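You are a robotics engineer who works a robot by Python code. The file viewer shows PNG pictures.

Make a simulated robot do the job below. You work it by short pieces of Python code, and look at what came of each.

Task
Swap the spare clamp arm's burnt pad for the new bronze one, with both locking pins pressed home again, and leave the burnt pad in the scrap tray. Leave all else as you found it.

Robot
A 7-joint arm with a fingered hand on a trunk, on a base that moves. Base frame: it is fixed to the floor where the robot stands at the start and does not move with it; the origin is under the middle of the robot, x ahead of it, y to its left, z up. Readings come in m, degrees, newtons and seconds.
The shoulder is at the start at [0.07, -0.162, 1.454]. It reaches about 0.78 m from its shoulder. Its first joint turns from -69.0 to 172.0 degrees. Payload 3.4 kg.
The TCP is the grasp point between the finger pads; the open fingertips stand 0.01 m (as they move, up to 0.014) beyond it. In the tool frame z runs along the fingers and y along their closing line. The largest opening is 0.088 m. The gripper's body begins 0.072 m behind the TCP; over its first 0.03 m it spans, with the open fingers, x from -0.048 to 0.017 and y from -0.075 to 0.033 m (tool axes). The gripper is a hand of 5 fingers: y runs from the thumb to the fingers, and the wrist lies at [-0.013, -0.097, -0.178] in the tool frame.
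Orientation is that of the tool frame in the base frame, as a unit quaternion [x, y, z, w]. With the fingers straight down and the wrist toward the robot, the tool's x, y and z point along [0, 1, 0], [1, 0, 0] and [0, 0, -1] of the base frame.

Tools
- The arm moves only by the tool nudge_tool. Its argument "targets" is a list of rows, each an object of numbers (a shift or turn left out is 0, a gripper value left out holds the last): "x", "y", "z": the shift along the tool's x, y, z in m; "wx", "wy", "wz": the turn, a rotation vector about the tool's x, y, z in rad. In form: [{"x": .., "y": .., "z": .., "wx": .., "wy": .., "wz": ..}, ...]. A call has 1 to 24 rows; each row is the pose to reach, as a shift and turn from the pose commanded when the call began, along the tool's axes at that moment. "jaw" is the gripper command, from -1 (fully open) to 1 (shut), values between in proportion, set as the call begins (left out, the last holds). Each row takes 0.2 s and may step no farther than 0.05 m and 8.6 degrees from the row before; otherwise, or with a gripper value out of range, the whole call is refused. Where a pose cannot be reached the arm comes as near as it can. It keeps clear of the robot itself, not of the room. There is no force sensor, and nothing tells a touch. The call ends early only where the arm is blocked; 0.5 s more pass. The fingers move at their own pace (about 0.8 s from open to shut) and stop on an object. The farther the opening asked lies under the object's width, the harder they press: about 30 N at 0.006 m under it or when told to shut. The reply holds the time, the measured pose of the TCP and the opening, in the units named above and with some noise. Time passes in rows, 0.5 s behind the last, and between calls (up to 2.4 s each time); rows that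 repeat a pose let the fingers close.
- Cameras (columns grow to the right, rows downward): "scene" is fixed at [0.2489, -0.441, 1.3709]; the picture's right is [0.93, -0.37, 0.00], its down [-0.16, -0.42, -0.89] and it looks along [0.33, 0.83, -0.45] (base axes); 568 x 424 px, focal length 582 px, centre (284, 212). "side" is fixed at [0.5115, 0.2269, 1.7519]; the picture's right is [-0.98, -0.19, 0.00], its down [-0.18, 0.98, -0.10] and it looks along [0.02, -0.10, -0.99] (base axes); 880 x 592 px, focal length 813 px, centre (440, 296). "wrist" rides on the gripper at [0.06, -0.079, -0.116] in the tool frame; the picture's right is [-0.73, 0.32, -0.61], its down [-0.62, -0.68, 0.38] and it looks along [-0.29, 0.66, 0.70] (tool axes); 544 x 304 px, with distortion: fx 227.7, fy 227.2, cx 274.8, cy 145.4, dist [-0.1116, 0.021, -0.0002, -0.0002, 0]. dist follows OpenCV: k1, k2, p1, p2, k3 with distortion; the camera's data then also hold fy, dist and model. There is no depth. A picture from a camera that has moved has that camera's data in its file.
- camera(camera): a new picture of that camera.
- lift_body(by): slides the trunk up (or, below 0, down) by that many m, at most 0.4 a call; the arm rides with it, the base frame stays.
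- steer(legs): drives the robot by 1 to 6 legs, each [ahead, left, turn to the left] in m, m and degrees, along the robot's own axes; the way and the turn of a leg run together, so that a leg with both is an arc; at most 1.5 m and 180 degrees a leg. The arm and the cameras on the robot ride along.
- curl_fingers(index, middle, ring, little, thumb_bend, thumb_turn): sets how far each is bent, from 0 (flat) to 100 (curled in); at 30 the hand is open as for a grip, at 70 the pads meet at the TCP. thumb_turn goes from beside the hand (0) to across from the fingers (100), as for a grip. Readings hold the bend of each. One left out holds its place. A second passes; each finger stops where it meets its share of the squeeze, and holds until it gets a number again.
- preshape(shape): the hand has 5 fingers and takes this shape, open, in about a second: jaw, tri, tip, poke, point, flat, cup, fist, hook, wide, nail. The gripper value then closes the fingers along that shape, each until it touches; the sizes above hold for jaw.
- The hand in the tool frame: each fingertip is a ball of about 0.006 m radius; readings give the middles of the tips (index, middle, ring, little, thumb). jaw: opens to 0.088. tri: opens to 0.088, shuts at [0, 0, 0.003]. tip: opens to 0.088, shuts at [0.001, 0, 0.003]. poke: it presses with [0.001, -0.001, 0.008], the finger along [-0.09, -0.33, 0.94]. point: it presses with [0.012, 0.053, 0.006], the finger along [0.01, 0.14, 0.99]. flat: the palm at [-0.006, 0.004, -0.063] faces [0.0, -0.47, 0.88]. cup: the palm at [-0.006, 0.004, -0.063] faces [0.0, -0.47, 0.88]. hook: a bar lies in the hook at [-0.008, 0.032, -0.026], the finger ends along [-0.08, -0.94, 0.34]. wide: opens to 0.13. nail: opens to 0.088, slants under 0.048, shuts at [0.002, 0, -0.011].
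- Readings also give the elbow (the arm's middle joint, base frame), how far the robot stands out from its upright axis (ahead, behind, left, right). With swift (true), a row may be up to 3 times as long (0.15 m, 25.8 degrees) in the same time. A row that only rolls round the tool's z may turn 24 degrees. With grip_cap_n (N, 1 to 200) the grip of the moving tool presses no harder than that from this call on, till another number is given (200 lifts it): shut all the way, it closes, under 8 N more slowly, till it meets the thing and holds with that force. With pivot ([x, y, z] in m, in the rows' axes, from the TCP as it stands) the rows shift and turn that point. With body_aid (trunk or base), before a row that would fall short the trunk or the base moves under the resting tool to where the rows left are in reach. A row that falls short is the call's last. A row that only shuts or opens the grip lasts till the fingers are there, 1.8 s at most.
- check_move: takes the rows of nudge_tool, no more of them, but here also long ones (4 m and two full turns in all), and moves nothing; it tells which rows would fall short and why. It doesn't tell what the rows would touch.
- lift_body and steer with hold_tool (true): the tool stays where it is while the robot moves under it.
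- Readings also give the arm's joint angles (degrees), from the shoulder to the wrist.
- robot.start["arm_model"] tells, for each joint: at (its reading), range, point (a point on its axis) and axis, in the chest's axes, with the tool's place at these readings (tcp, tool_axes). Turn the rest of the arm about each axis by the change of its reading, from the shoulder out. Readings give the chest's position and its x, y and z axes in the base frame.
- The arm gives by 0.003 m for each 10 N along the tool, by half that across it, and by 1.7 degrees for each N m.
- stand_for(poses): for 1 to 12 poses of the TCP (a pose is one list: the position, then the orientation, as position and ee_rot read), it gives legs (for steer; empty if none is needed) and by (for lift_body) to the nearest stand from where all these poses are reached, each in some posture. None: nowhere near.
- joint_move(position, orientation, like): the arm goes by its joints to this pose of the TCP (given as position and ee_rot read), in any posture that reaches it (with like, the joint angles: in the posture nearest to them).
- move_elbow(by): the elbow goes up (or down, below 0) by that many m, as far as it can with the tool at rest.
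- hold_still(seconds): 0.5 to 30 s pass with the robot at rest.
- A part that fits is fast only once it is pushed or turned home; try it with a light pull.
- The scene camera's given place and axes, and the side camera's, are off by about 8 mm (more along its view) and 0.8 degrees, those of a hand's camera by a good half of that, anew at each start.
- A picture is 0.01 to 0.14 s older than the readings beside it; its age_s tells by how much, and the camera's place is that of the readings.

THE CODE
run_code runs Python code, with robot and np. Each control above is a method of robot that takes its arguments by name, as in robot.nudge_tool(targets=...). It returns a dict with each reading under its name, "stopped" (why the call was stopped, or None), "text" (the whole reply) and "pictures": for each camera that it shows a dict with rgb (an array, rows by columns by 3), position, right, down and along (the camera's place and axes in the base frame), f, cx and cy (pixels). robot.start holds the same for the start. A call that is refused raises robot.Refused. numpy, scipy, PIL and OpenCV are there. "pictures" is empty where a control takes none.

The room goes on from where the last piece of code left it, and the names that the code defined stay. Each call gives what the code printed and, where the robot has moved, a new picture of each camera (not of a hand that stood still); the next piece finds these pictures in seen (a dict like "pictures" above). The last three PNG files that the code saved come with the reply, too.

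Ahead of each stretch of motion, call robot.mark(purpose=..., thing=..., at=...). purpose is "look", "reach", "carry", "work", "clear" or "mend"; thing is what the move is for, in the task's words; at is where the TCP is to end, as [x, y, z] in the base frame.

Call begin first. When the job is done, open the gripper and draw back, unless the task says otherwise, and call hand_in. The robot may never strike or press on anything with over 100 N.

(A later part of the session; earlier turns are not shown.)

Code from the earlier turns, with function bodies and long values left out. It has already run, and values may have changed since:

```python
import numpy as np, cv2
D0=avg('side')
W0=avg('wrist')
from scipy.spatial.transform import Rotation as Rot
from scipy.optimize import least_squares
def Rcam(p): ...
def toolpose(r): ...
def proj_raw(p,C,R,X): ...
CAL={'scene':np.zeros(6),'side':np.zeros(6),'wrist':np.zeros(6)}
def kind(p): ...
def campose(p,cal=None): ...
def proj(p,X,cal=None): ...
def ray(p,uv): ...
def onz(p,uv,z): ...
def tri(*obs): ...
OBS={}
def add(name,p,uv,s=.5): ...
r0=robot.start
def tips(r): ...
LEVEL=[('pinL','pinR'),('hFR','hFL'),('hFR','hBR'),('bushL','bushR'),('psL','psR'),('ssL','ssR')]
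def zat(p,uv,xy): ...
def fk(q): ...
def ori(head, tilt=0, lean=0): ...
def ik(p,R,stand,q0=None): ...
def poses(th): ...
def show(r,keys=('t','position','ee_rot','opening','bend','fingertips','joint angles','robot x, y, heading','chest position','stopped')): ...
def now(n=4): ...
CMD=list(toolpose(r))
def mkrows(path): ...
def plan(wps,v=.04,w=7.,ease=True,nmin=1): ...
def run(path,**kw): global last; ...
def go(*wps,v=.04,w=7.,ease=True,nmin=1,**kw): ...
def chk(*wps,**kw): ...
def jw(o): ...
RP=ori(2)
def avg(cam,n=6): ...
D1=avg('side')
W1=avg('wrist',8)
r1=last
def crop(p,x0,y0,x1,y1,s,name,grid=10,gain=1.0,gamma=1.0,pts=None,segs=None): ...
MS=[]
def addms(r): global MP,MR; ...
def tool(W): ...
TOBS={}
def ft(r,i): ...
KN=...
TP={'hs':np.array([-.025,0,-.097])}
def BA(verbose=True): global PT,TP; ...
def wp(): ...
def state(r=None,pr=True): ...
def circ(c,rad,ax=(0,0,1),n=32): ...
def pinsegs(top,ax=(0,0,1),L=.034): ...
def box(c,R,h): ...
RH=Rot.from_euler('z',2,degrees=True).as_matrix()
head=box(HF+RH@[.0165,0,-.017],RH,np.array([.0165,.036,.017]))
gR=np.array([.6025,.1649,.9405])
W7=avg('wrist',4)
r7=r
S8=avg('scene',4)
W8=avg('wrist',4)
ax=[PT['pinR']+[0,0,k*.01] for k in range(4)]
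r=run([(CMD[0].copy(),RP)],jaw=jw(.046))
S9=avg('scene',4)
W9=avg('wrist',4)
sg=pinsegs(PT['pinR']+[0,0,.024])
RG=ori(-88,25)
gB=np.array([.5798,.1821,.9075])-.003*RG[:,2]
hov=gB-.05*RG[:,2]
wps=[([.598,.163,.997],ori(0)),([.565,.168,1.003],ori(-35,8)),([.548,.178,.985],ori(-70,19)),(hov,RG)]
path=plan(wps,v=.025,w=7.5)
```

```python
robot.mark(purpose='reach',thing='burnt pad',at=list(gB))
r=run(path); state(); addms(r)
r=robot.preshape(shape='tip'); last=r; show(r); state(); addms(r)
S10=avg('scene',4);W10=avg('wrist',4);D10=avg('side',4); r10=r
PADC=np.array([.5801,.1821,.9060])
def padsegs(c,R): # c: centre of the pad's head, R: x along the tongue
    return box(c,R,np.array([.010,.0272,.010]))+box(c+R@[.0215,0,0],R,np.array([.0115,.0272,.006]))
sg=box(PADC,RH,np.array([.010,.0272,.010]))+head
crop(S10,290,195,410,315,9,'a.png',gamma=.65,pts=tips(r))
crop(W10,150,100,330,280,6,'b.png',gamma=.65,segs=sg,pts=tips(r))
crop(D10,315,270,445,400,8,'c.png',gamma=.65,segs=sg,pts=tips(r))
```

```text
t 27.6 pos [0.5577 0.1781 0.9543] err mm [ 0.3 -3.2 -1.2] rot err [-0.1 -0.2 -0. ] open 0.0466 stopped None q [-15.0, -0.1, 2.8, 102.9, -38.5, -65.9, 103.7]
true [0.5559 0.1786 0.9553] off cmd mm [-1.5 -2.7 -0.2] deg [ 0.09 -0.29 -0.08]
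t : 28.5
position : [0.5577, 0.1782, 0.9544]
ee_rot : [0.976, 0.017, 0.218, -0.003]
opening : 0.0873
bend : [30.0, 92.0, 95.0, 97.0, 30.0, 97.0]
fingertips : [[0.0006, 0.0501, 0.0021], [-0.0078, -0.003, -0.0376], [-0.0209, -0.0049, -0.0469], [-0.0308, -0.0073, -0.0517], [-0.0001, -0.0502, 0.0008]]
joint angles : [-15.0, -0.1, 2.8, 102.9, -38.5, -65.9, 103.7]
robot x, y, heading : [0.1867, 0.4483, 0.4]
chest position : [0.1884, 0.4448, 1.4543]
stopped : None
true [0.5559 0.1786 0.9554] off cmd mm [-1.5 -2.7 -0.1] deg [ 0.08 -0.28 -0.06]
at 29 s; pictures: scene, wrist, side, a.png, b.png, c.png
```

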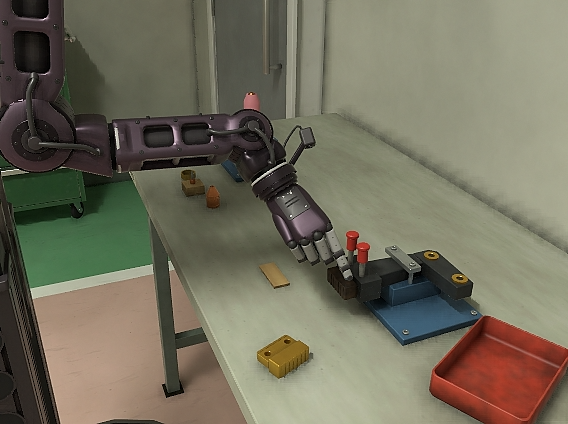

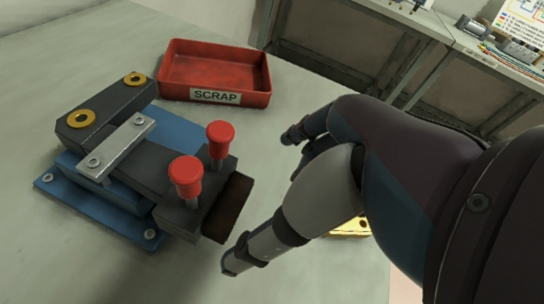

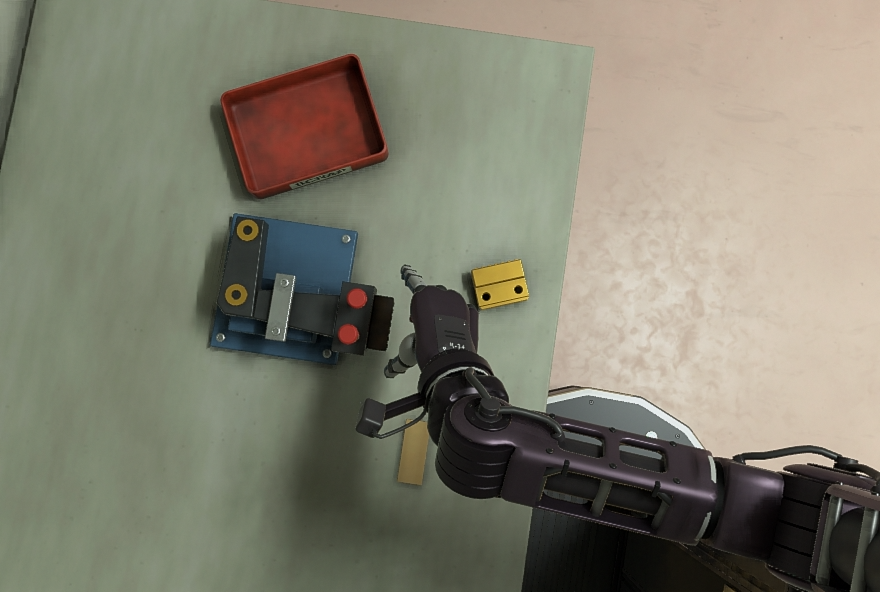

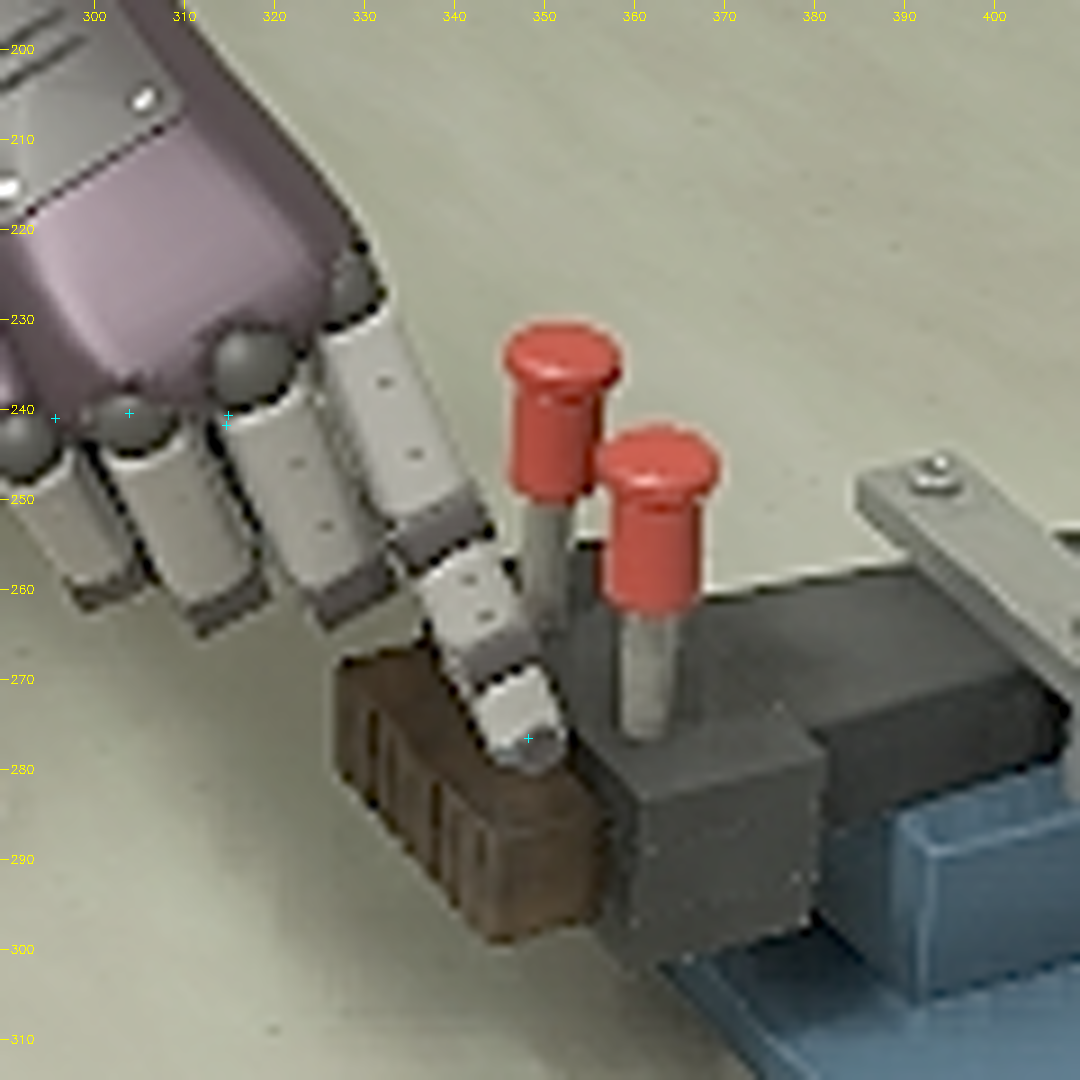

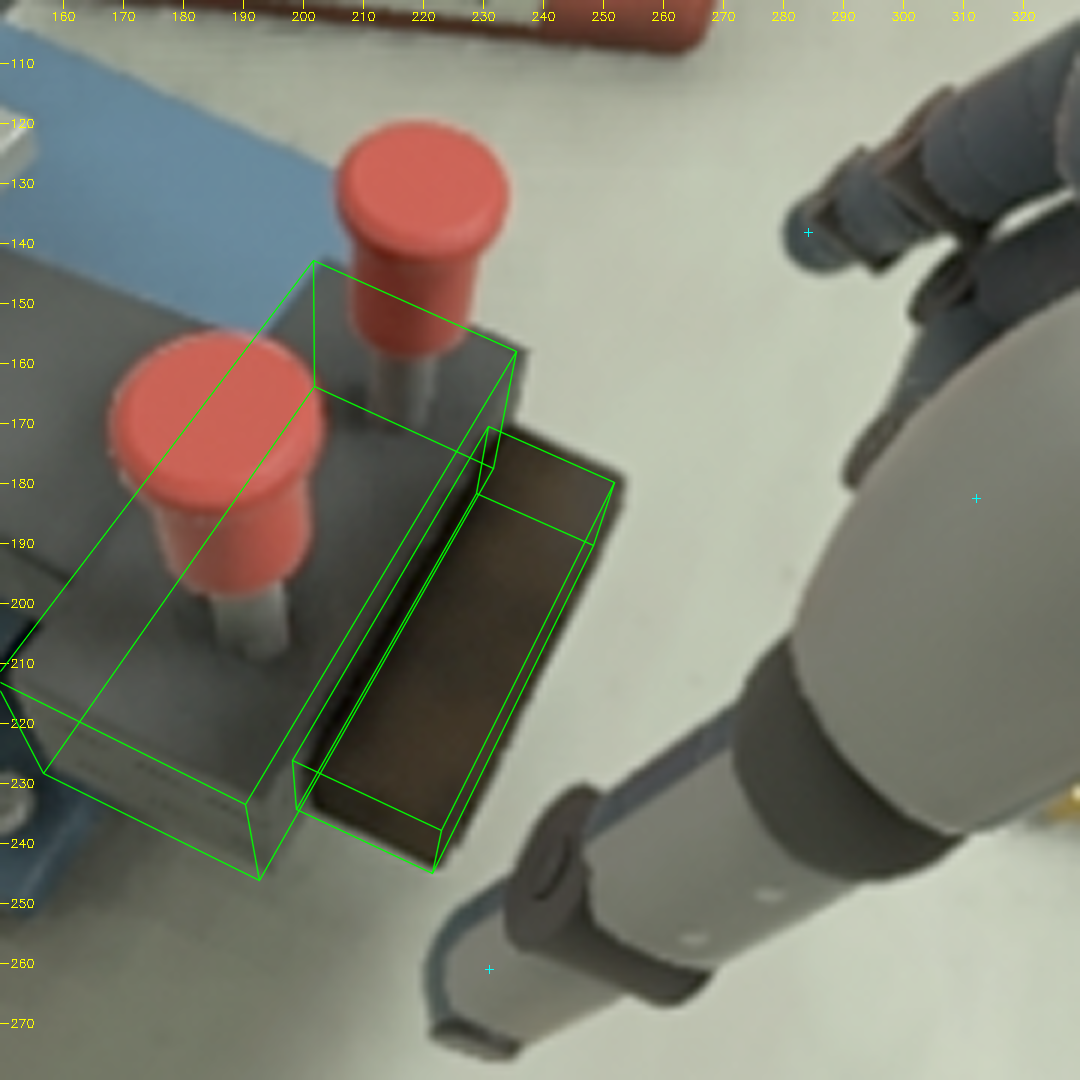

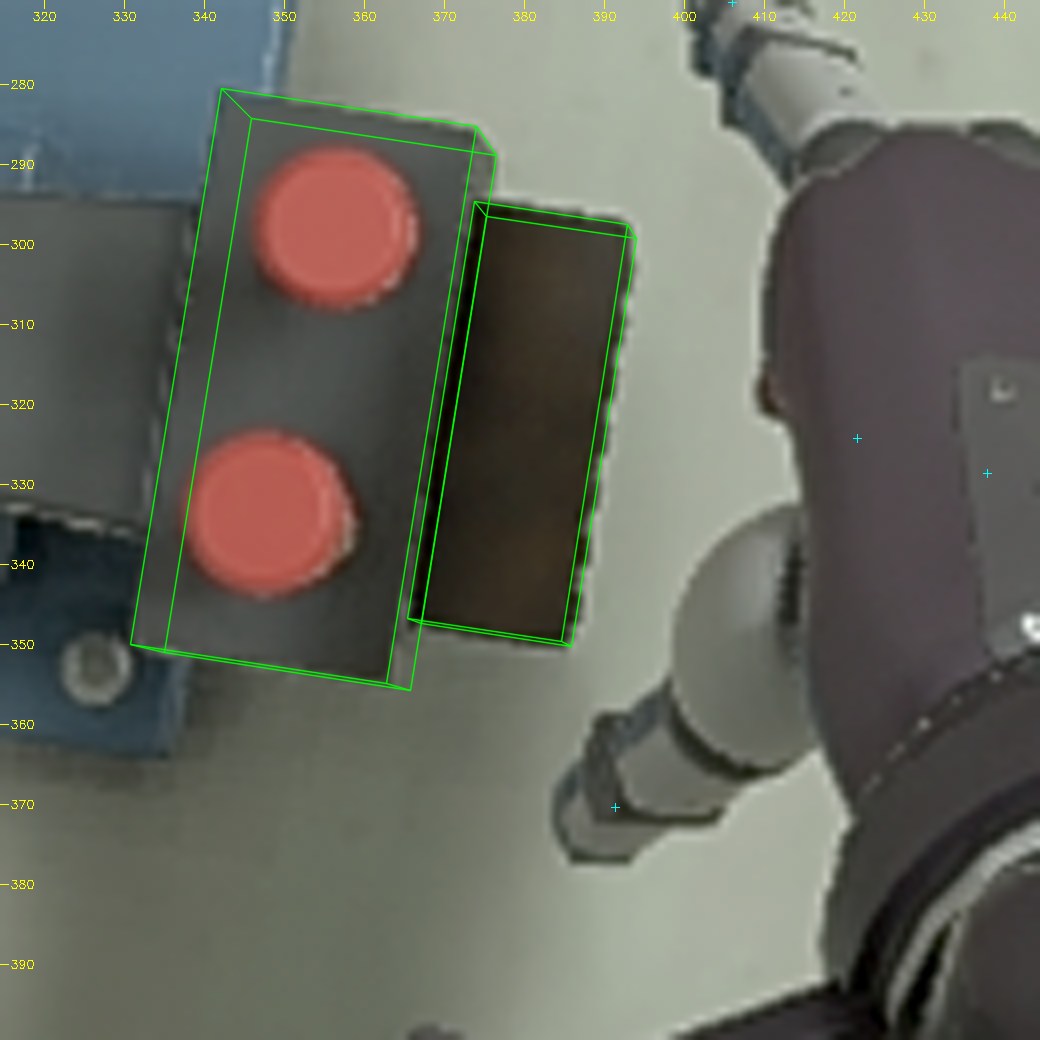

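```python
crop(W10,25,60,175,250,7,'a.png',gamma=.75,pts=list(PT.values()))
crop(W7,160,60,310,200,8,'b.png',gamma=.75,pts=list(PT.values()))
crop(D10,375,255,485,385,9,'c.png',gamma=.65,pts=[tool(W10)[0]+tool(W10)[1]@TP['hs']])
print(MP,len(MS),np.std([m[0] for m in MS],0),np.mean([m[0] for m in MS],0))
```

```text
[ 0.0604782  -0.07890635 -0.1165    ] 14 [0.00084343 0.00081569 0.00080827] [ 0.0604782  -0.07890635 -0.11740798]
at 29 s; pictures: a.png, b.png, c.png
```

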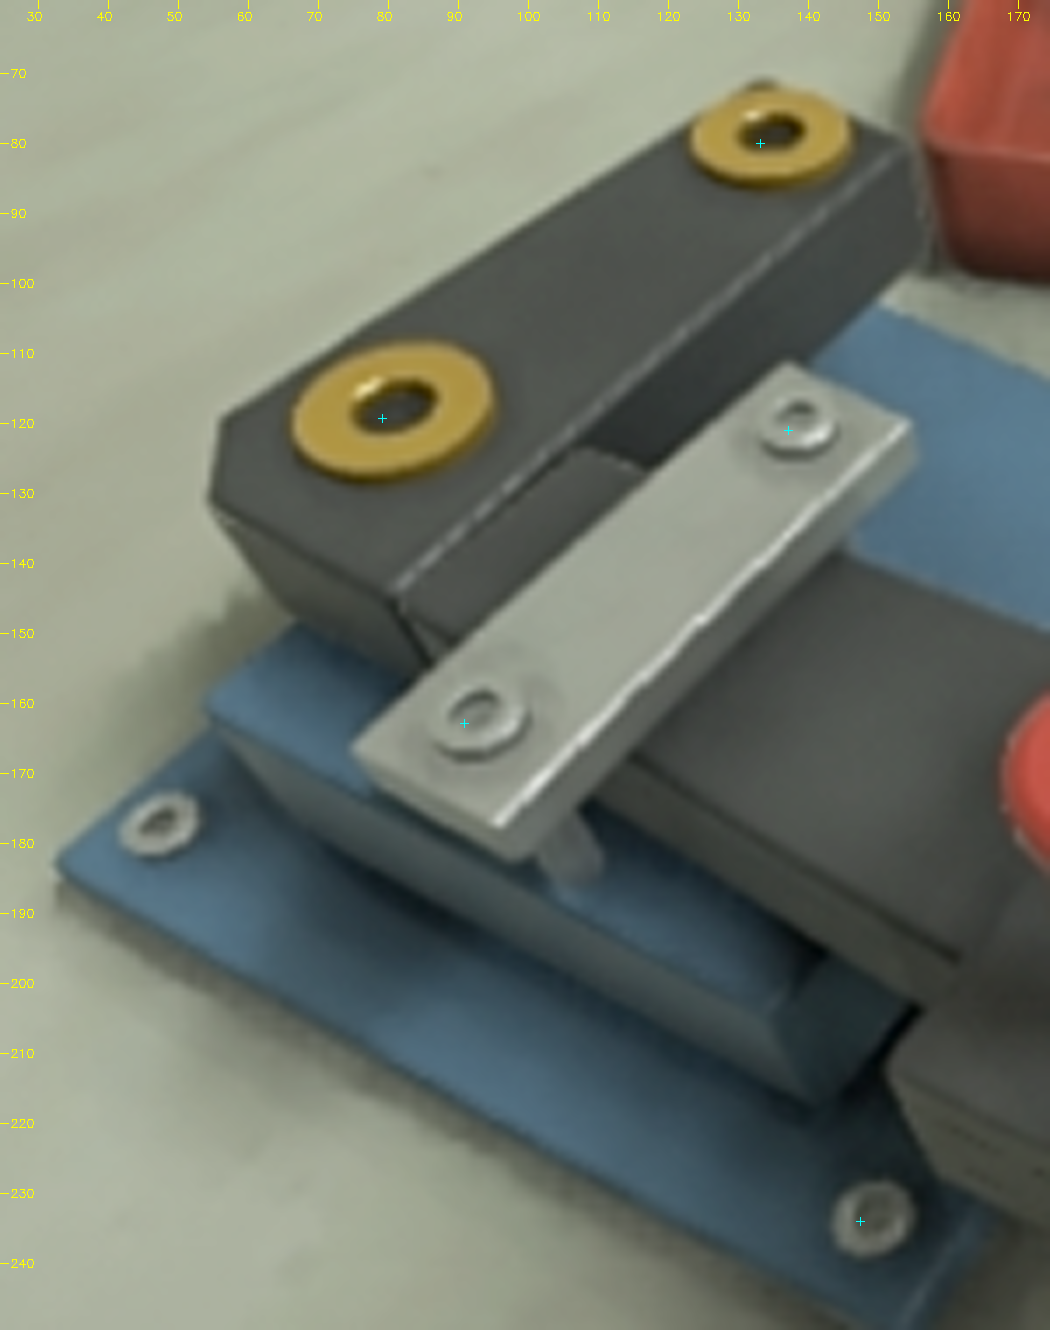

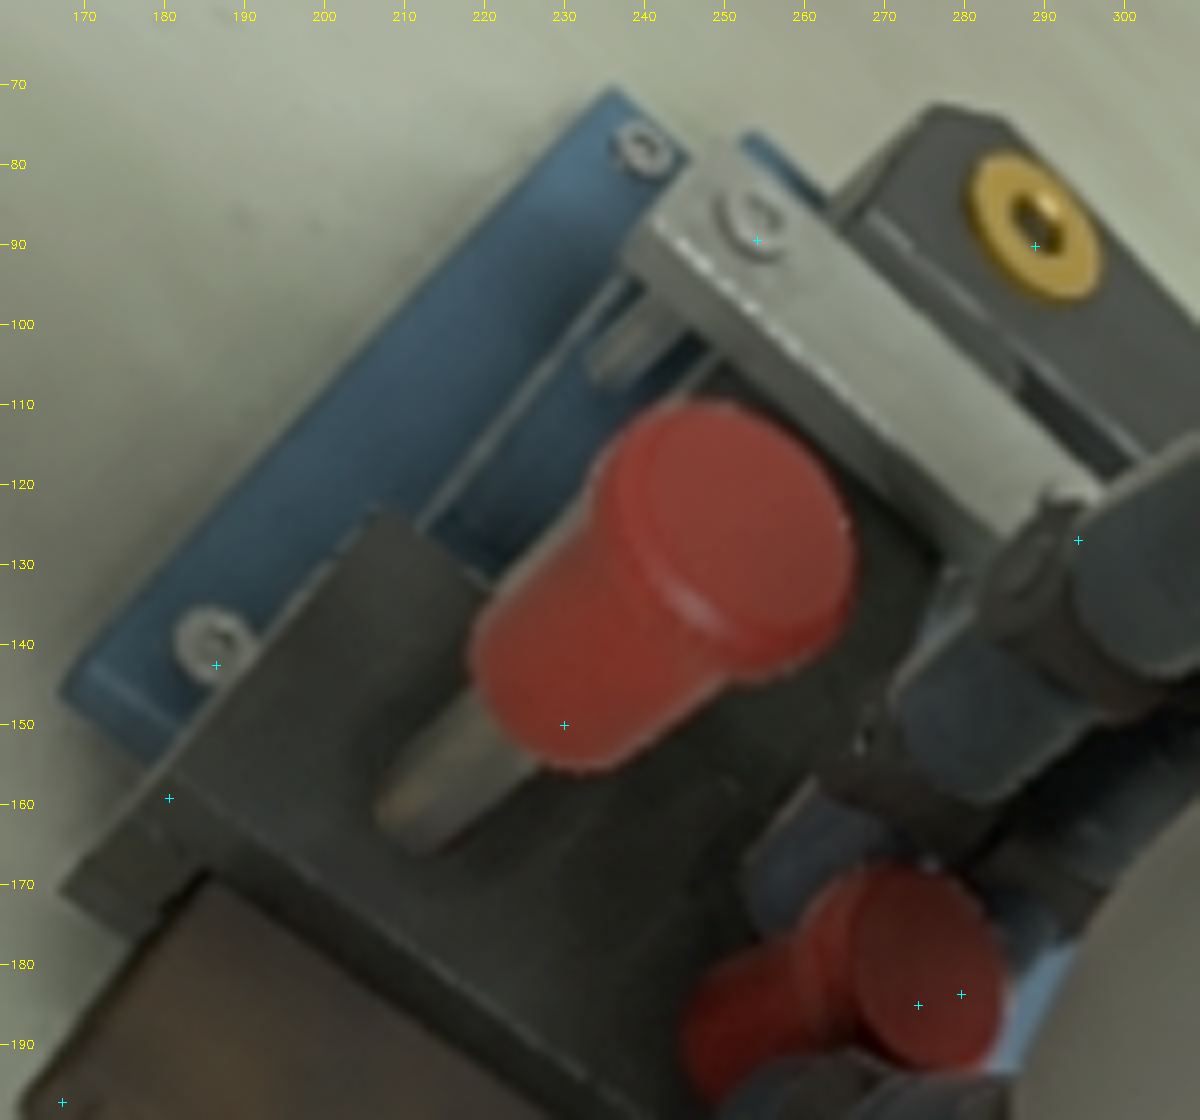

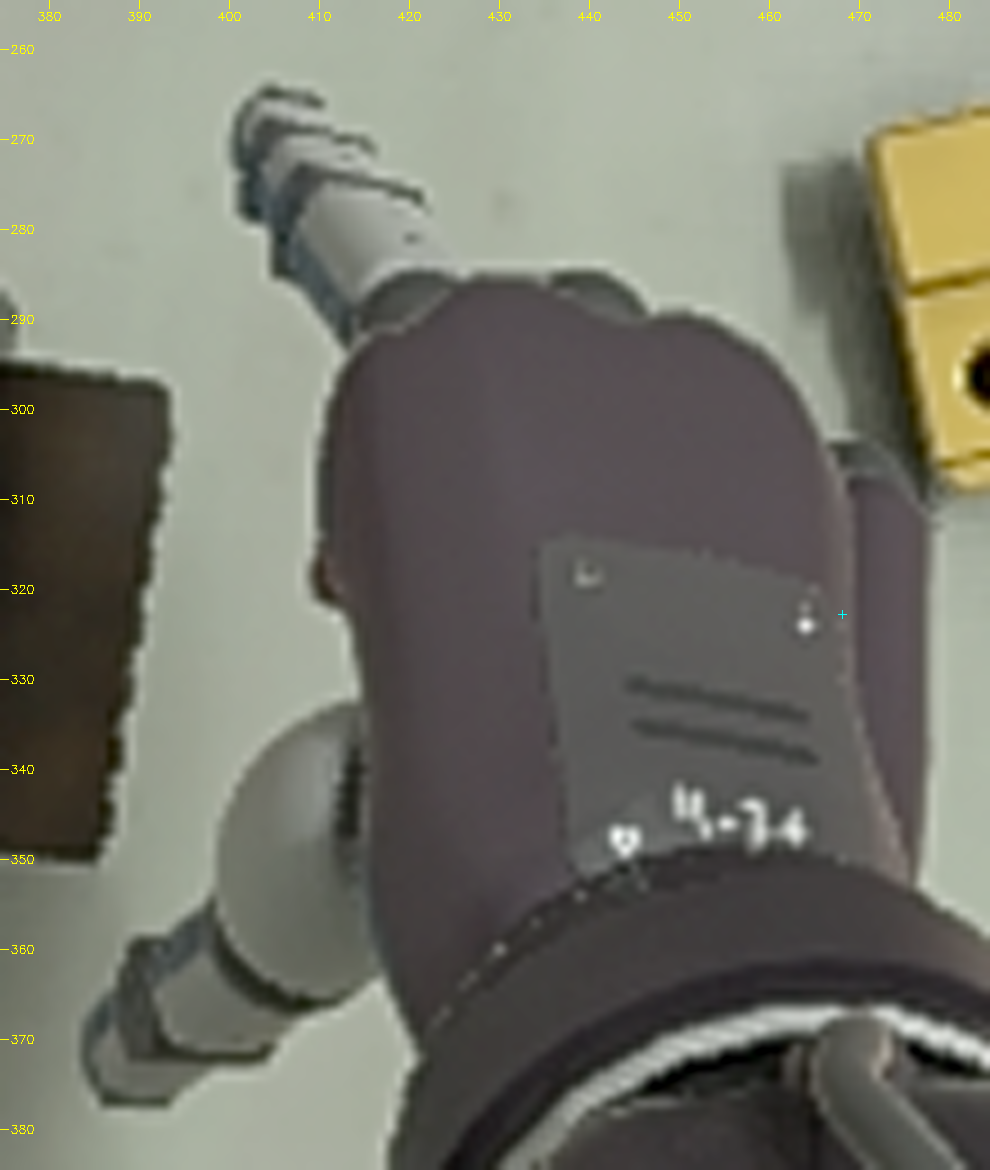

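```python
for n,uv in dict(bushL=(80.8,117.5),bushR=(134.6,78.4),ssL=(92.8,160.9),ssR=(138.6,118.9),psL=(149.4,233.2),psBL=(47.2,176.6)).items(): add(n,W10,uv)
for n,uv in dict(bushL=(289.1,87.3),ssL=(254.5,86.0),psL=(186.8,139.8),psBL=(240.1,77.9),pinR=(275.7,181.0)).items(): add(n,W7,uv)
add('psBL',W1,(245.1,114.8)); add('psBL',D0,(219.9,336.8)); LEVEL.append(('psBL','psL'))
TOBS['hs']+=[(D10,W10,np.array((464,322.8)),.7),(S10,W10,np.array((290.4,215.4)),.7)]
TOBS['hs2']=[(D10,W10,np.array((439.8,318.2)),.6),(D0,W0,np.array((788.0,343.9)),.5),(D1,W1,np.array((329.8,327.4)),.5),(S10,W10,np.array((305.4,205.5)),.7)]; TP['hs2']=TP['hs']+[.024,0,0]
KN+=[(S10,W10,ft(r10,0),(348.2,276.6),.7),(W10,W10,ft(r10,0),(286.0,138.5),1.)]
WR=[(W0,r0),(W1,r1),(W7,r7),(W10,r10)]
for W,rr in WR: W.setdefault('pos0',W['position'].copy())
def cost():
    e=[proj(p,PT[n])[0]-uv for n in PT for p,uv,s in OBS[n] if kind(p)=='wrist']
    e2=[proj(p,tool(W)[0]+tool(W)[1]@TP[n])[0]-uv for n in TP for p,W,uv,s in TOBS[n]]
    return np.sqrt(np.mean(np.square(e))),np.sqrt(np.mean(np.square(e2)))
BA(False); print('picture pose',cost())
for W,rr in WR: W['position']=np.array(rr['position'])+Rcam(W)@MR.T@MP
BA(False); print('reading pose',cost())
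for W,rr in WR: W['position']=.5*(W['position']+W['pos0'])
BA(False); print('mean',cost())
for W,rr in WR: print(np.round((np.array(rr['position'])+Rcam(W)@MR.T@MP-W['pos0'])*1000,1))
```

```text
picture pose (np.float64(0.5723238961071667), np.float64(0.1861954953361579))
reading pose (np.float64(0.3348899035131666), np.float64(0.1789504881415565))
mean (np.float64(0.36064685593173684), np.float64(0.17574222196708034))
[ 1.6  0.1 -0.6]
[ 0.4  1.2 -0.7]
[-0.8 -1.3 -1. ]
[ 1.8 -0.4 -1. ]
at 29 s; pictures: none, as the robot has not moved
```

```python
MP=np.array([.0603,-.079,-.1164])
def wfix(W,r):
    W.setdefault('pos0',np.array(W['position']).copy())
    W['position']=.4*W['pos0']+.6*(np.array(r['position'])+Rcam(W)@MR.T@MP); W['R0']=Rcam(W); W['d']=np.zeros(6); return W
for W,rr in WR: wfix(W,rr)
def nomR(p): return p['R0']@Rot.from_rotvec(p['d'][3:]).as_matrix() if 'd' in p else Rcam(p)
def nomC(p): return np.array(p['position'])+p['d'][:3] if 'd' in p else np.array(p['position'])
def campose(p,cal=None):
    d=(cal or CAL)[kind(p)]; R=nomR(p)
    return nomC(p)+R@d[:3], R@Rot.from_rotvec(d[3:]).as_matrix()
def tool(W):
    R=nomR(W)@MR.T; return nomC(W)-R@MP,R
def BA(verbose=True):
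    global PT,TP
    names=[n for n in OBS if len(OBS[n])>1]; tn=list(TOBS); Ws=[W for W,_ in WR]
    x0=np.concatenate([CAL['scene'],CAL['side'],CAL['wrist']]+[PT[n] if n in PT else tri(*[(p,uv) for p,uv,s in OBS[n]]) for n in names]+[TP[n] for n in tn]+[W['d'] for W in Ws])
    o0=18+3*len(names); o1=o0+3*len(tn)
    pics={}
    for n in names:
        for p,uv,s in OBS[n]: pics[id(p)]=p
    for n in tn:
        for p,W,uv,s in TOBS[n]: pics[id(p)]=p
    for p,W,X,uv,s in KN: pics[id(p)]=p
    def f(x):
        cal={'scene':x[:6],'side':x[6:12],'wrist':x[12:18]}; res=[]
        for k,m in (('scene',1),('side',1),('wrist',.55)):
            res+=list(cal[k][:3]/(m*np.array([.004,.004,.007])))+list(cal[k][3:]/(m*np.radians(.5)))
        for i,W in enumerate(Ws):
            W['d']=x[o1+6*i:o1+6*i+6].copy(); res+=list(W['d'][:3]/.0006)+list(W['d'][3:]/np.radians(.1))
        cp={k:campose(p,cal) for k,p in pics.items()}; tl={id(W):tool(W) for W in Ws}
        pr=lambda p,X: proj_raw(p,*cp[id(p)],X)[0]
        w=lambda W,X: tl[id(W)][0]+tl[id(W)][1]@X
        X={n:x[18+3*i:21+3*i] for i,n in enumerate(names)}
        for n in names:
            for p,uv,s in OBS[n]: res+=list((pr(p,X[n])-uv)/s)
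        for i,n in enumerate(tn):
            for p,W,uv,s in TOBS[n]: res+=list((pr(p,w(W,x[o0+3*i:o0+3*i+3]))-uv)/s)
        for p,W,Xk,uv,s in KN: res+=list((pr(p,w(W,Xk))-np.array(uv))/s)
        for a,b in LEVEL: res.append((X[a][2]-X[b][2])/.0003)
        return np.array(res)
    o=least_squares(f,x0,loss='soft_l1',x_scale=.01); x=o.x; f(x)
    CAL.update({'scene':x[:6],'side':x[6:12],'wrist':x[12:18]})
    PT={n:x[18+3*i:21+3*i] for i,n in enumerate(names)}; TP={n:x[o0+3*i:o0+3*i+3] for i,n in enumerate(tn)}
    if verbose:
        for k in CAL: print(k,np.round(CAL[k][:3]*1000,1),np.round(np.degrees(CAL[k][3:]),2))
        for n in names: print(n,np.round(PT[n],4),np.round(max(np.abs(proj(p,PT[n])[0]-uv).max() for p,uv,s in OBS[n]),1))
        for W,rr in WR: print(np.round(tool(W)[0],4),rr['position'],np.round(W['d'][:3]*1000,1),np.round(np.degrees(W['d'][3:]),2))
BA(); print(cost())
```

```text
scene [-1.6  0.3 -9.7] [ 0.15 -0.21 -0.63]
side [4.7 2.8 0.9] [ 0.06 -0.06  0.01]
wrist [3.2 0.8 0. ] [-0.06  0.24 -0.29]
pinL [0.6005 0.2006 0.9496] 0.3
pinR [0.6021 0.1647 0.9497] 0.3
hFR [0.5916 0.1467 0.9242] 0.4
hFL [0.5891 0.2181 0.9242] 0.4
hBR [0.6246 0.1484 0.9243] 0.7
bFR [0.5708 0.1539 0.9161] 0.2
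bFL [0.568  0.2095 0.9168] 0.4
bushL [0.7293 0.1817 0.9222] 0.3
bushR [0.7318 0.1139 0.9221] 0.2
ssL [0.6799 0.2108 0.93  ] 0.4
ssR [0.6817 0.1608 0.93  ] 0.4
psR [0.6382 0.0955 0.867 ] 0.2
pcR [0.6283 0.0848 0.8626] 0.0
nh1 [0.442  0.1159 0.869 ] 0.2
nh2 [0.4752 0.1299 0.8692] 0.3
nc1 [0.4457 0.0836 0.8736] 0.4
nc2 [0.4956 0.1048 0.8732] 0.0
ns1 [0.4387 0.1008 0.8731] 0.2
ns2 [0.4887 0.122  0.8733] 0.2
psL [0.6338 0.223  0.867 ] 0.3
psBL [0.7512 0.2272 0.867 ] 0.6
[0.2306 0.1458 0.9847] [0.2312, 0.1457, 0.9843] [0.  0.  0.1] [ 0.02 -0.02 -0.01]
[0.6029 0.2019 0.9833] [0.6029, 0.2026, 0.9826] [ 0.1 -0.2  0.3] [-0.02  0.04 -0.01]
[0.6019 0.1635 0.9389] [0.6022, 0.1632, 0.9389] [-0.6 -0.2 -0.4] [-0.05  0.01  0.03]
[0.5577 0.1789 0.9547] [0.5577, 0.1782, 0.9544] [ 0.6  0.5 -0.1] [-0.02 -0.04 -0.04]
(np.float64(0.21108077091403407), np.float64(0.1431355185263799))
at 29 s; pictures: none, as the robot has not moved
```

```python
def state(r=None,pr=True):
    r=r or last; W=wfix(wp(),r); p,R=tool(W)
    if pr: print('est',np.round(p,4),'off cmd mm',np.round((p-CMD[0])*1000,1),'deg',np.round(np.degrees(Rot.from_matrix(R@CMD[1].T).as_rotvec()),2))
    return p,R
def look(n=4):
    return avg('scene',n),wfix(avg('wrist',n),last),avg('side',n)
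CMD[0]=tool(W10)[0].copy()
HF=(PT['hFR']+PT['hFL'])/2
head=box(HF+RH@[.0165,0,-.017],RH,np.array([.0165,.036,.017]))
PADC=np.array([.5794,.1820,.9066])
gB=np.array([.5788,.1820,.908])-.003*RG[:,2]
r=go((gB,RG),v=.014,jaw=jw(.072)); state(); addms(r); MP=np.array([.0603,-.079,-.1164])
S11,W11,D11=look(3); r11=r
sg=box(PADC,RH,np.array([.010,.0272,.010]))+head
print(tips(r)[[0,4]])
crop(S11,300,215,400,315,10,'a.png',gamma=.65,pts=tips(r)[[0,4]])
crop(W11,170,100,330,280,6,'b.png',gamma=.65,segs=sg,pts=tips(r)[[0,4]])
crop(D11,325,260,435,380,8,'c.png',gamma=.65,segs=sg,pts=tips(r)[[0,4]])
```

```text
t 30.4 pos [0.5763 0.1836 0.9123] err mm [-1.2  1.6  1.6] rot err [-0.2 -0.2 -0. ] open 0.0707 stopped None q [-9.4, 7.2, -6.6, 88.9, -38.0, -65.1, 118.0]
est [0.5759 0.1837 0.9123] off cmd mm [-1.6  1.7  1.5] deg [-0.13 -0.26  0.01]
[[0.57996727 0.14998841 0.90752586]
 [0.57706381 0.21523206 0.90874485]]
at 30 s; pictures: scene, wrist, side, a.png, b.png, c.png
```

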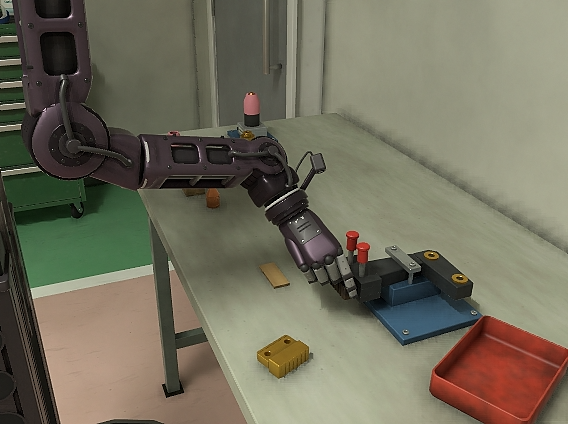

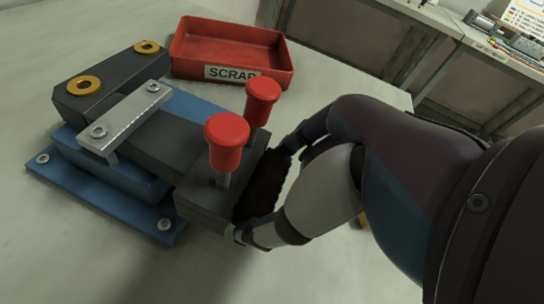

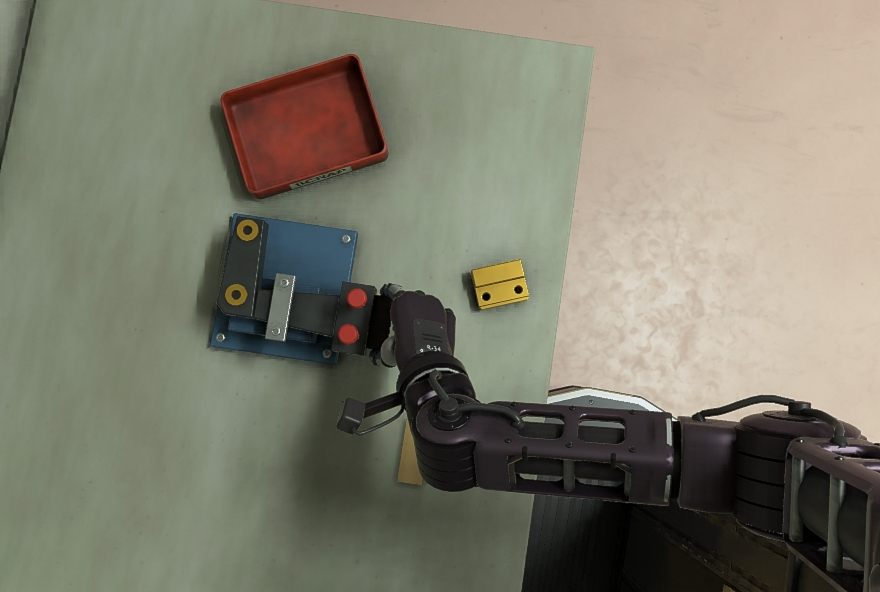

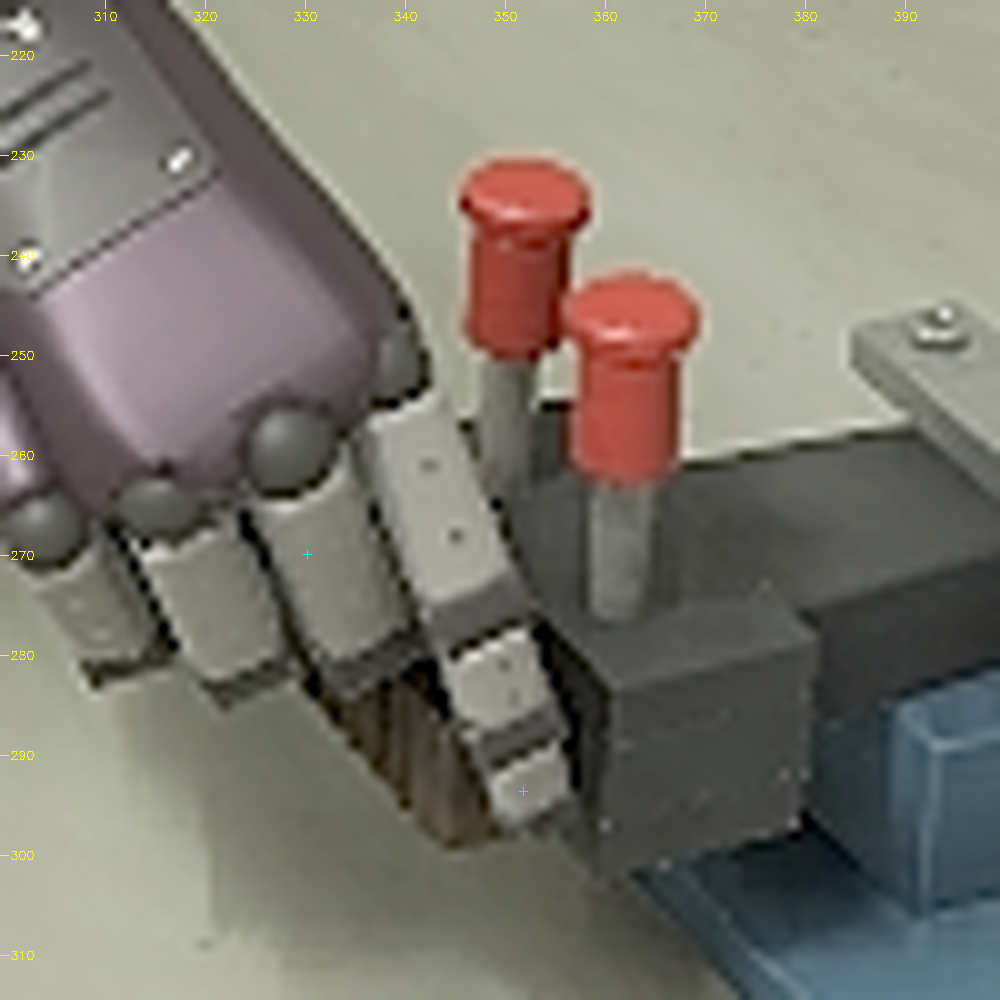

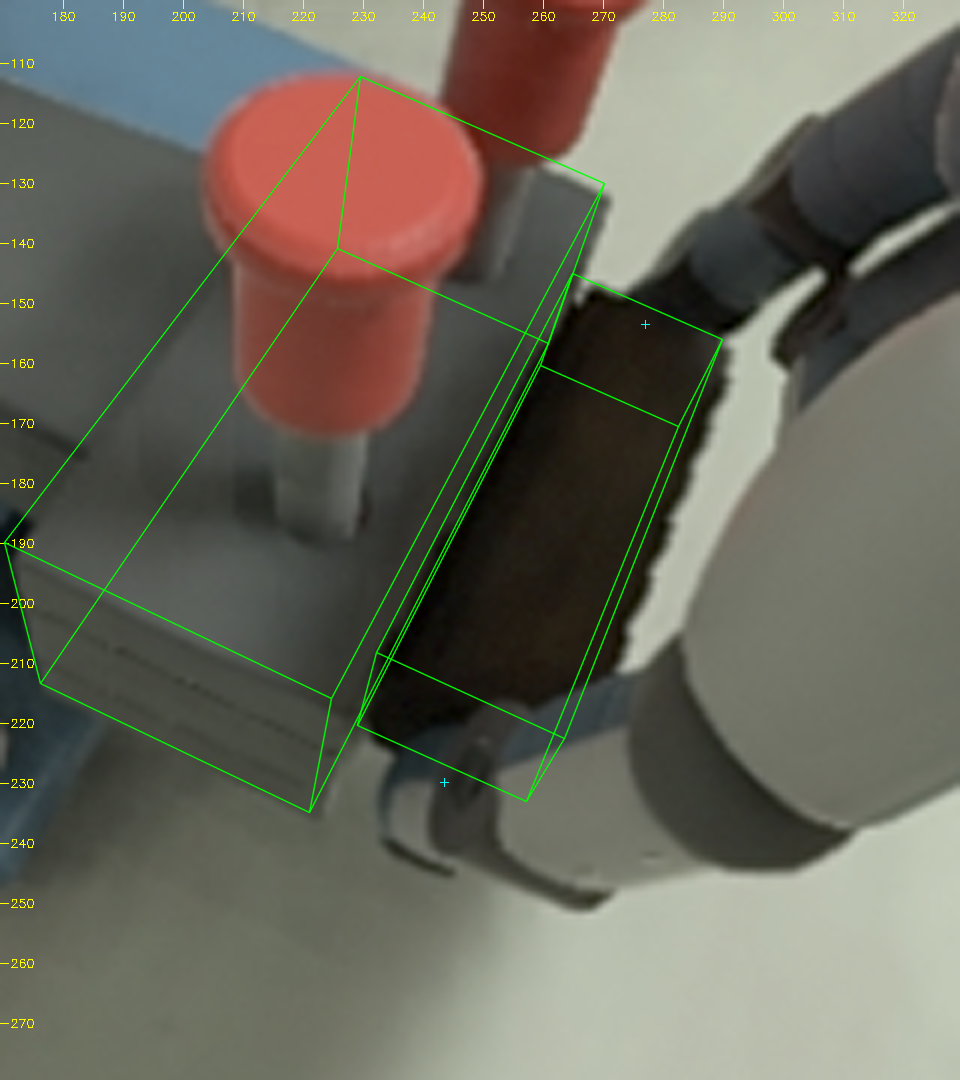

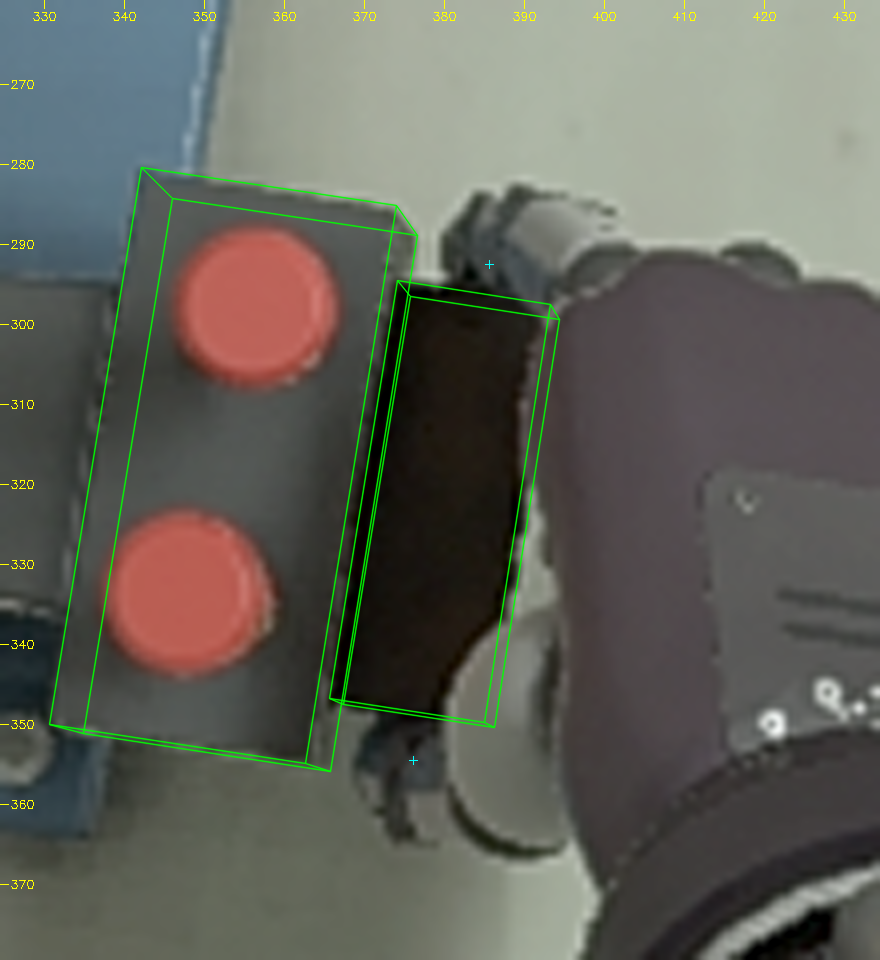

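```python
print(r11['text'])
r=run([(CMD[0].copy(),RG)],jaw=1,grip_cap_n=22); state(); print(r['fingertips'],r['bend'])
S12,W12,D12=look(3); r12=r
print(tips(r)[[0,4]])
crop(S12,300,215,400,315,10,'a.png',gamma=.65,pts=tips(r)[[0,4]])
crop(W12,170,100,330,280,6,'b.png',gamma=.5,pts=tips(r)[[0,4]])
crop(D12,325,260,435,380,8,'c.png',gamma=.55,pts=tips(r)[[0,4]])
```

```text
t: 30.4
position: [0.5763, 0.1836, 0.9123]
ee_rot: [0.976, 0.017, 0.218, -0.002]
opening: 0.0707
shape: tip
bend: [42.0, 99.0, 100.0, 100.0, 41.0, 99.0]
fingertips: [[0.0002, 0.0337, 0.0055], [-0.0071, -0.0017, -0.047], [-0.0213, -0.0044, -0.0534], [-0.0299, -0.0066, -0.0574], [0.0002, -0.0316, 0.0039]]
joint angles: [-9.4, 7.2, -6.6, 88.9, -38.0, -65.1, 118.0]
elbow: [0.238, 0.2491, 1.1453]
joints allow a turn about the tool's z of: [50.0, -200.0]
trunk travel left (down, up): [-0.94, 0.0]
robot x, y, heading: [0.1868, 0.4483, 0.4]
stands out: [0.399, 0.261, 0.261, 0.309]
chest position: [0.1885, 0.4449, 1.4542]
chest axes: [[1.0, 0.0094, 0.0003], [-0.0094, 1.0, 0.0011], [-0.0003, -0.0011, 1.0]]
t 31.8 pos [0.5769 0.1836 0.9112] err mm [-0.6  1.6  0.5] rot err [-0.1 -0.1 -0. ] open 0.0514 stopped None q [-9.5, 7.1, -6.6, 88.8, -38.1, -65.0, 118.1]
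est [0.5763 0.1838 0.9113] off cmd mm [-1.2  1.8  0.6] deg [-0.03 -0.23 -0.01]
[[0.0005, 0.0321, 0.0046], [-0.0075, -0.0016, -0.0482], [-0.0206, -0.0046, -0.0528], [-0.0312, -0.0042, -0.0577], [0.0012, -0.0306, 0.0031]] [46.0, 100.0, 100.0, 100.0, 49.0, 100.0]
[[0.58040775 0.15159595 0.90729403]
 [0.57824382 0.21426105 0.90885389]]
at 32 s; pictures: scene, wrist, side, a.png, b.png, c.png
```

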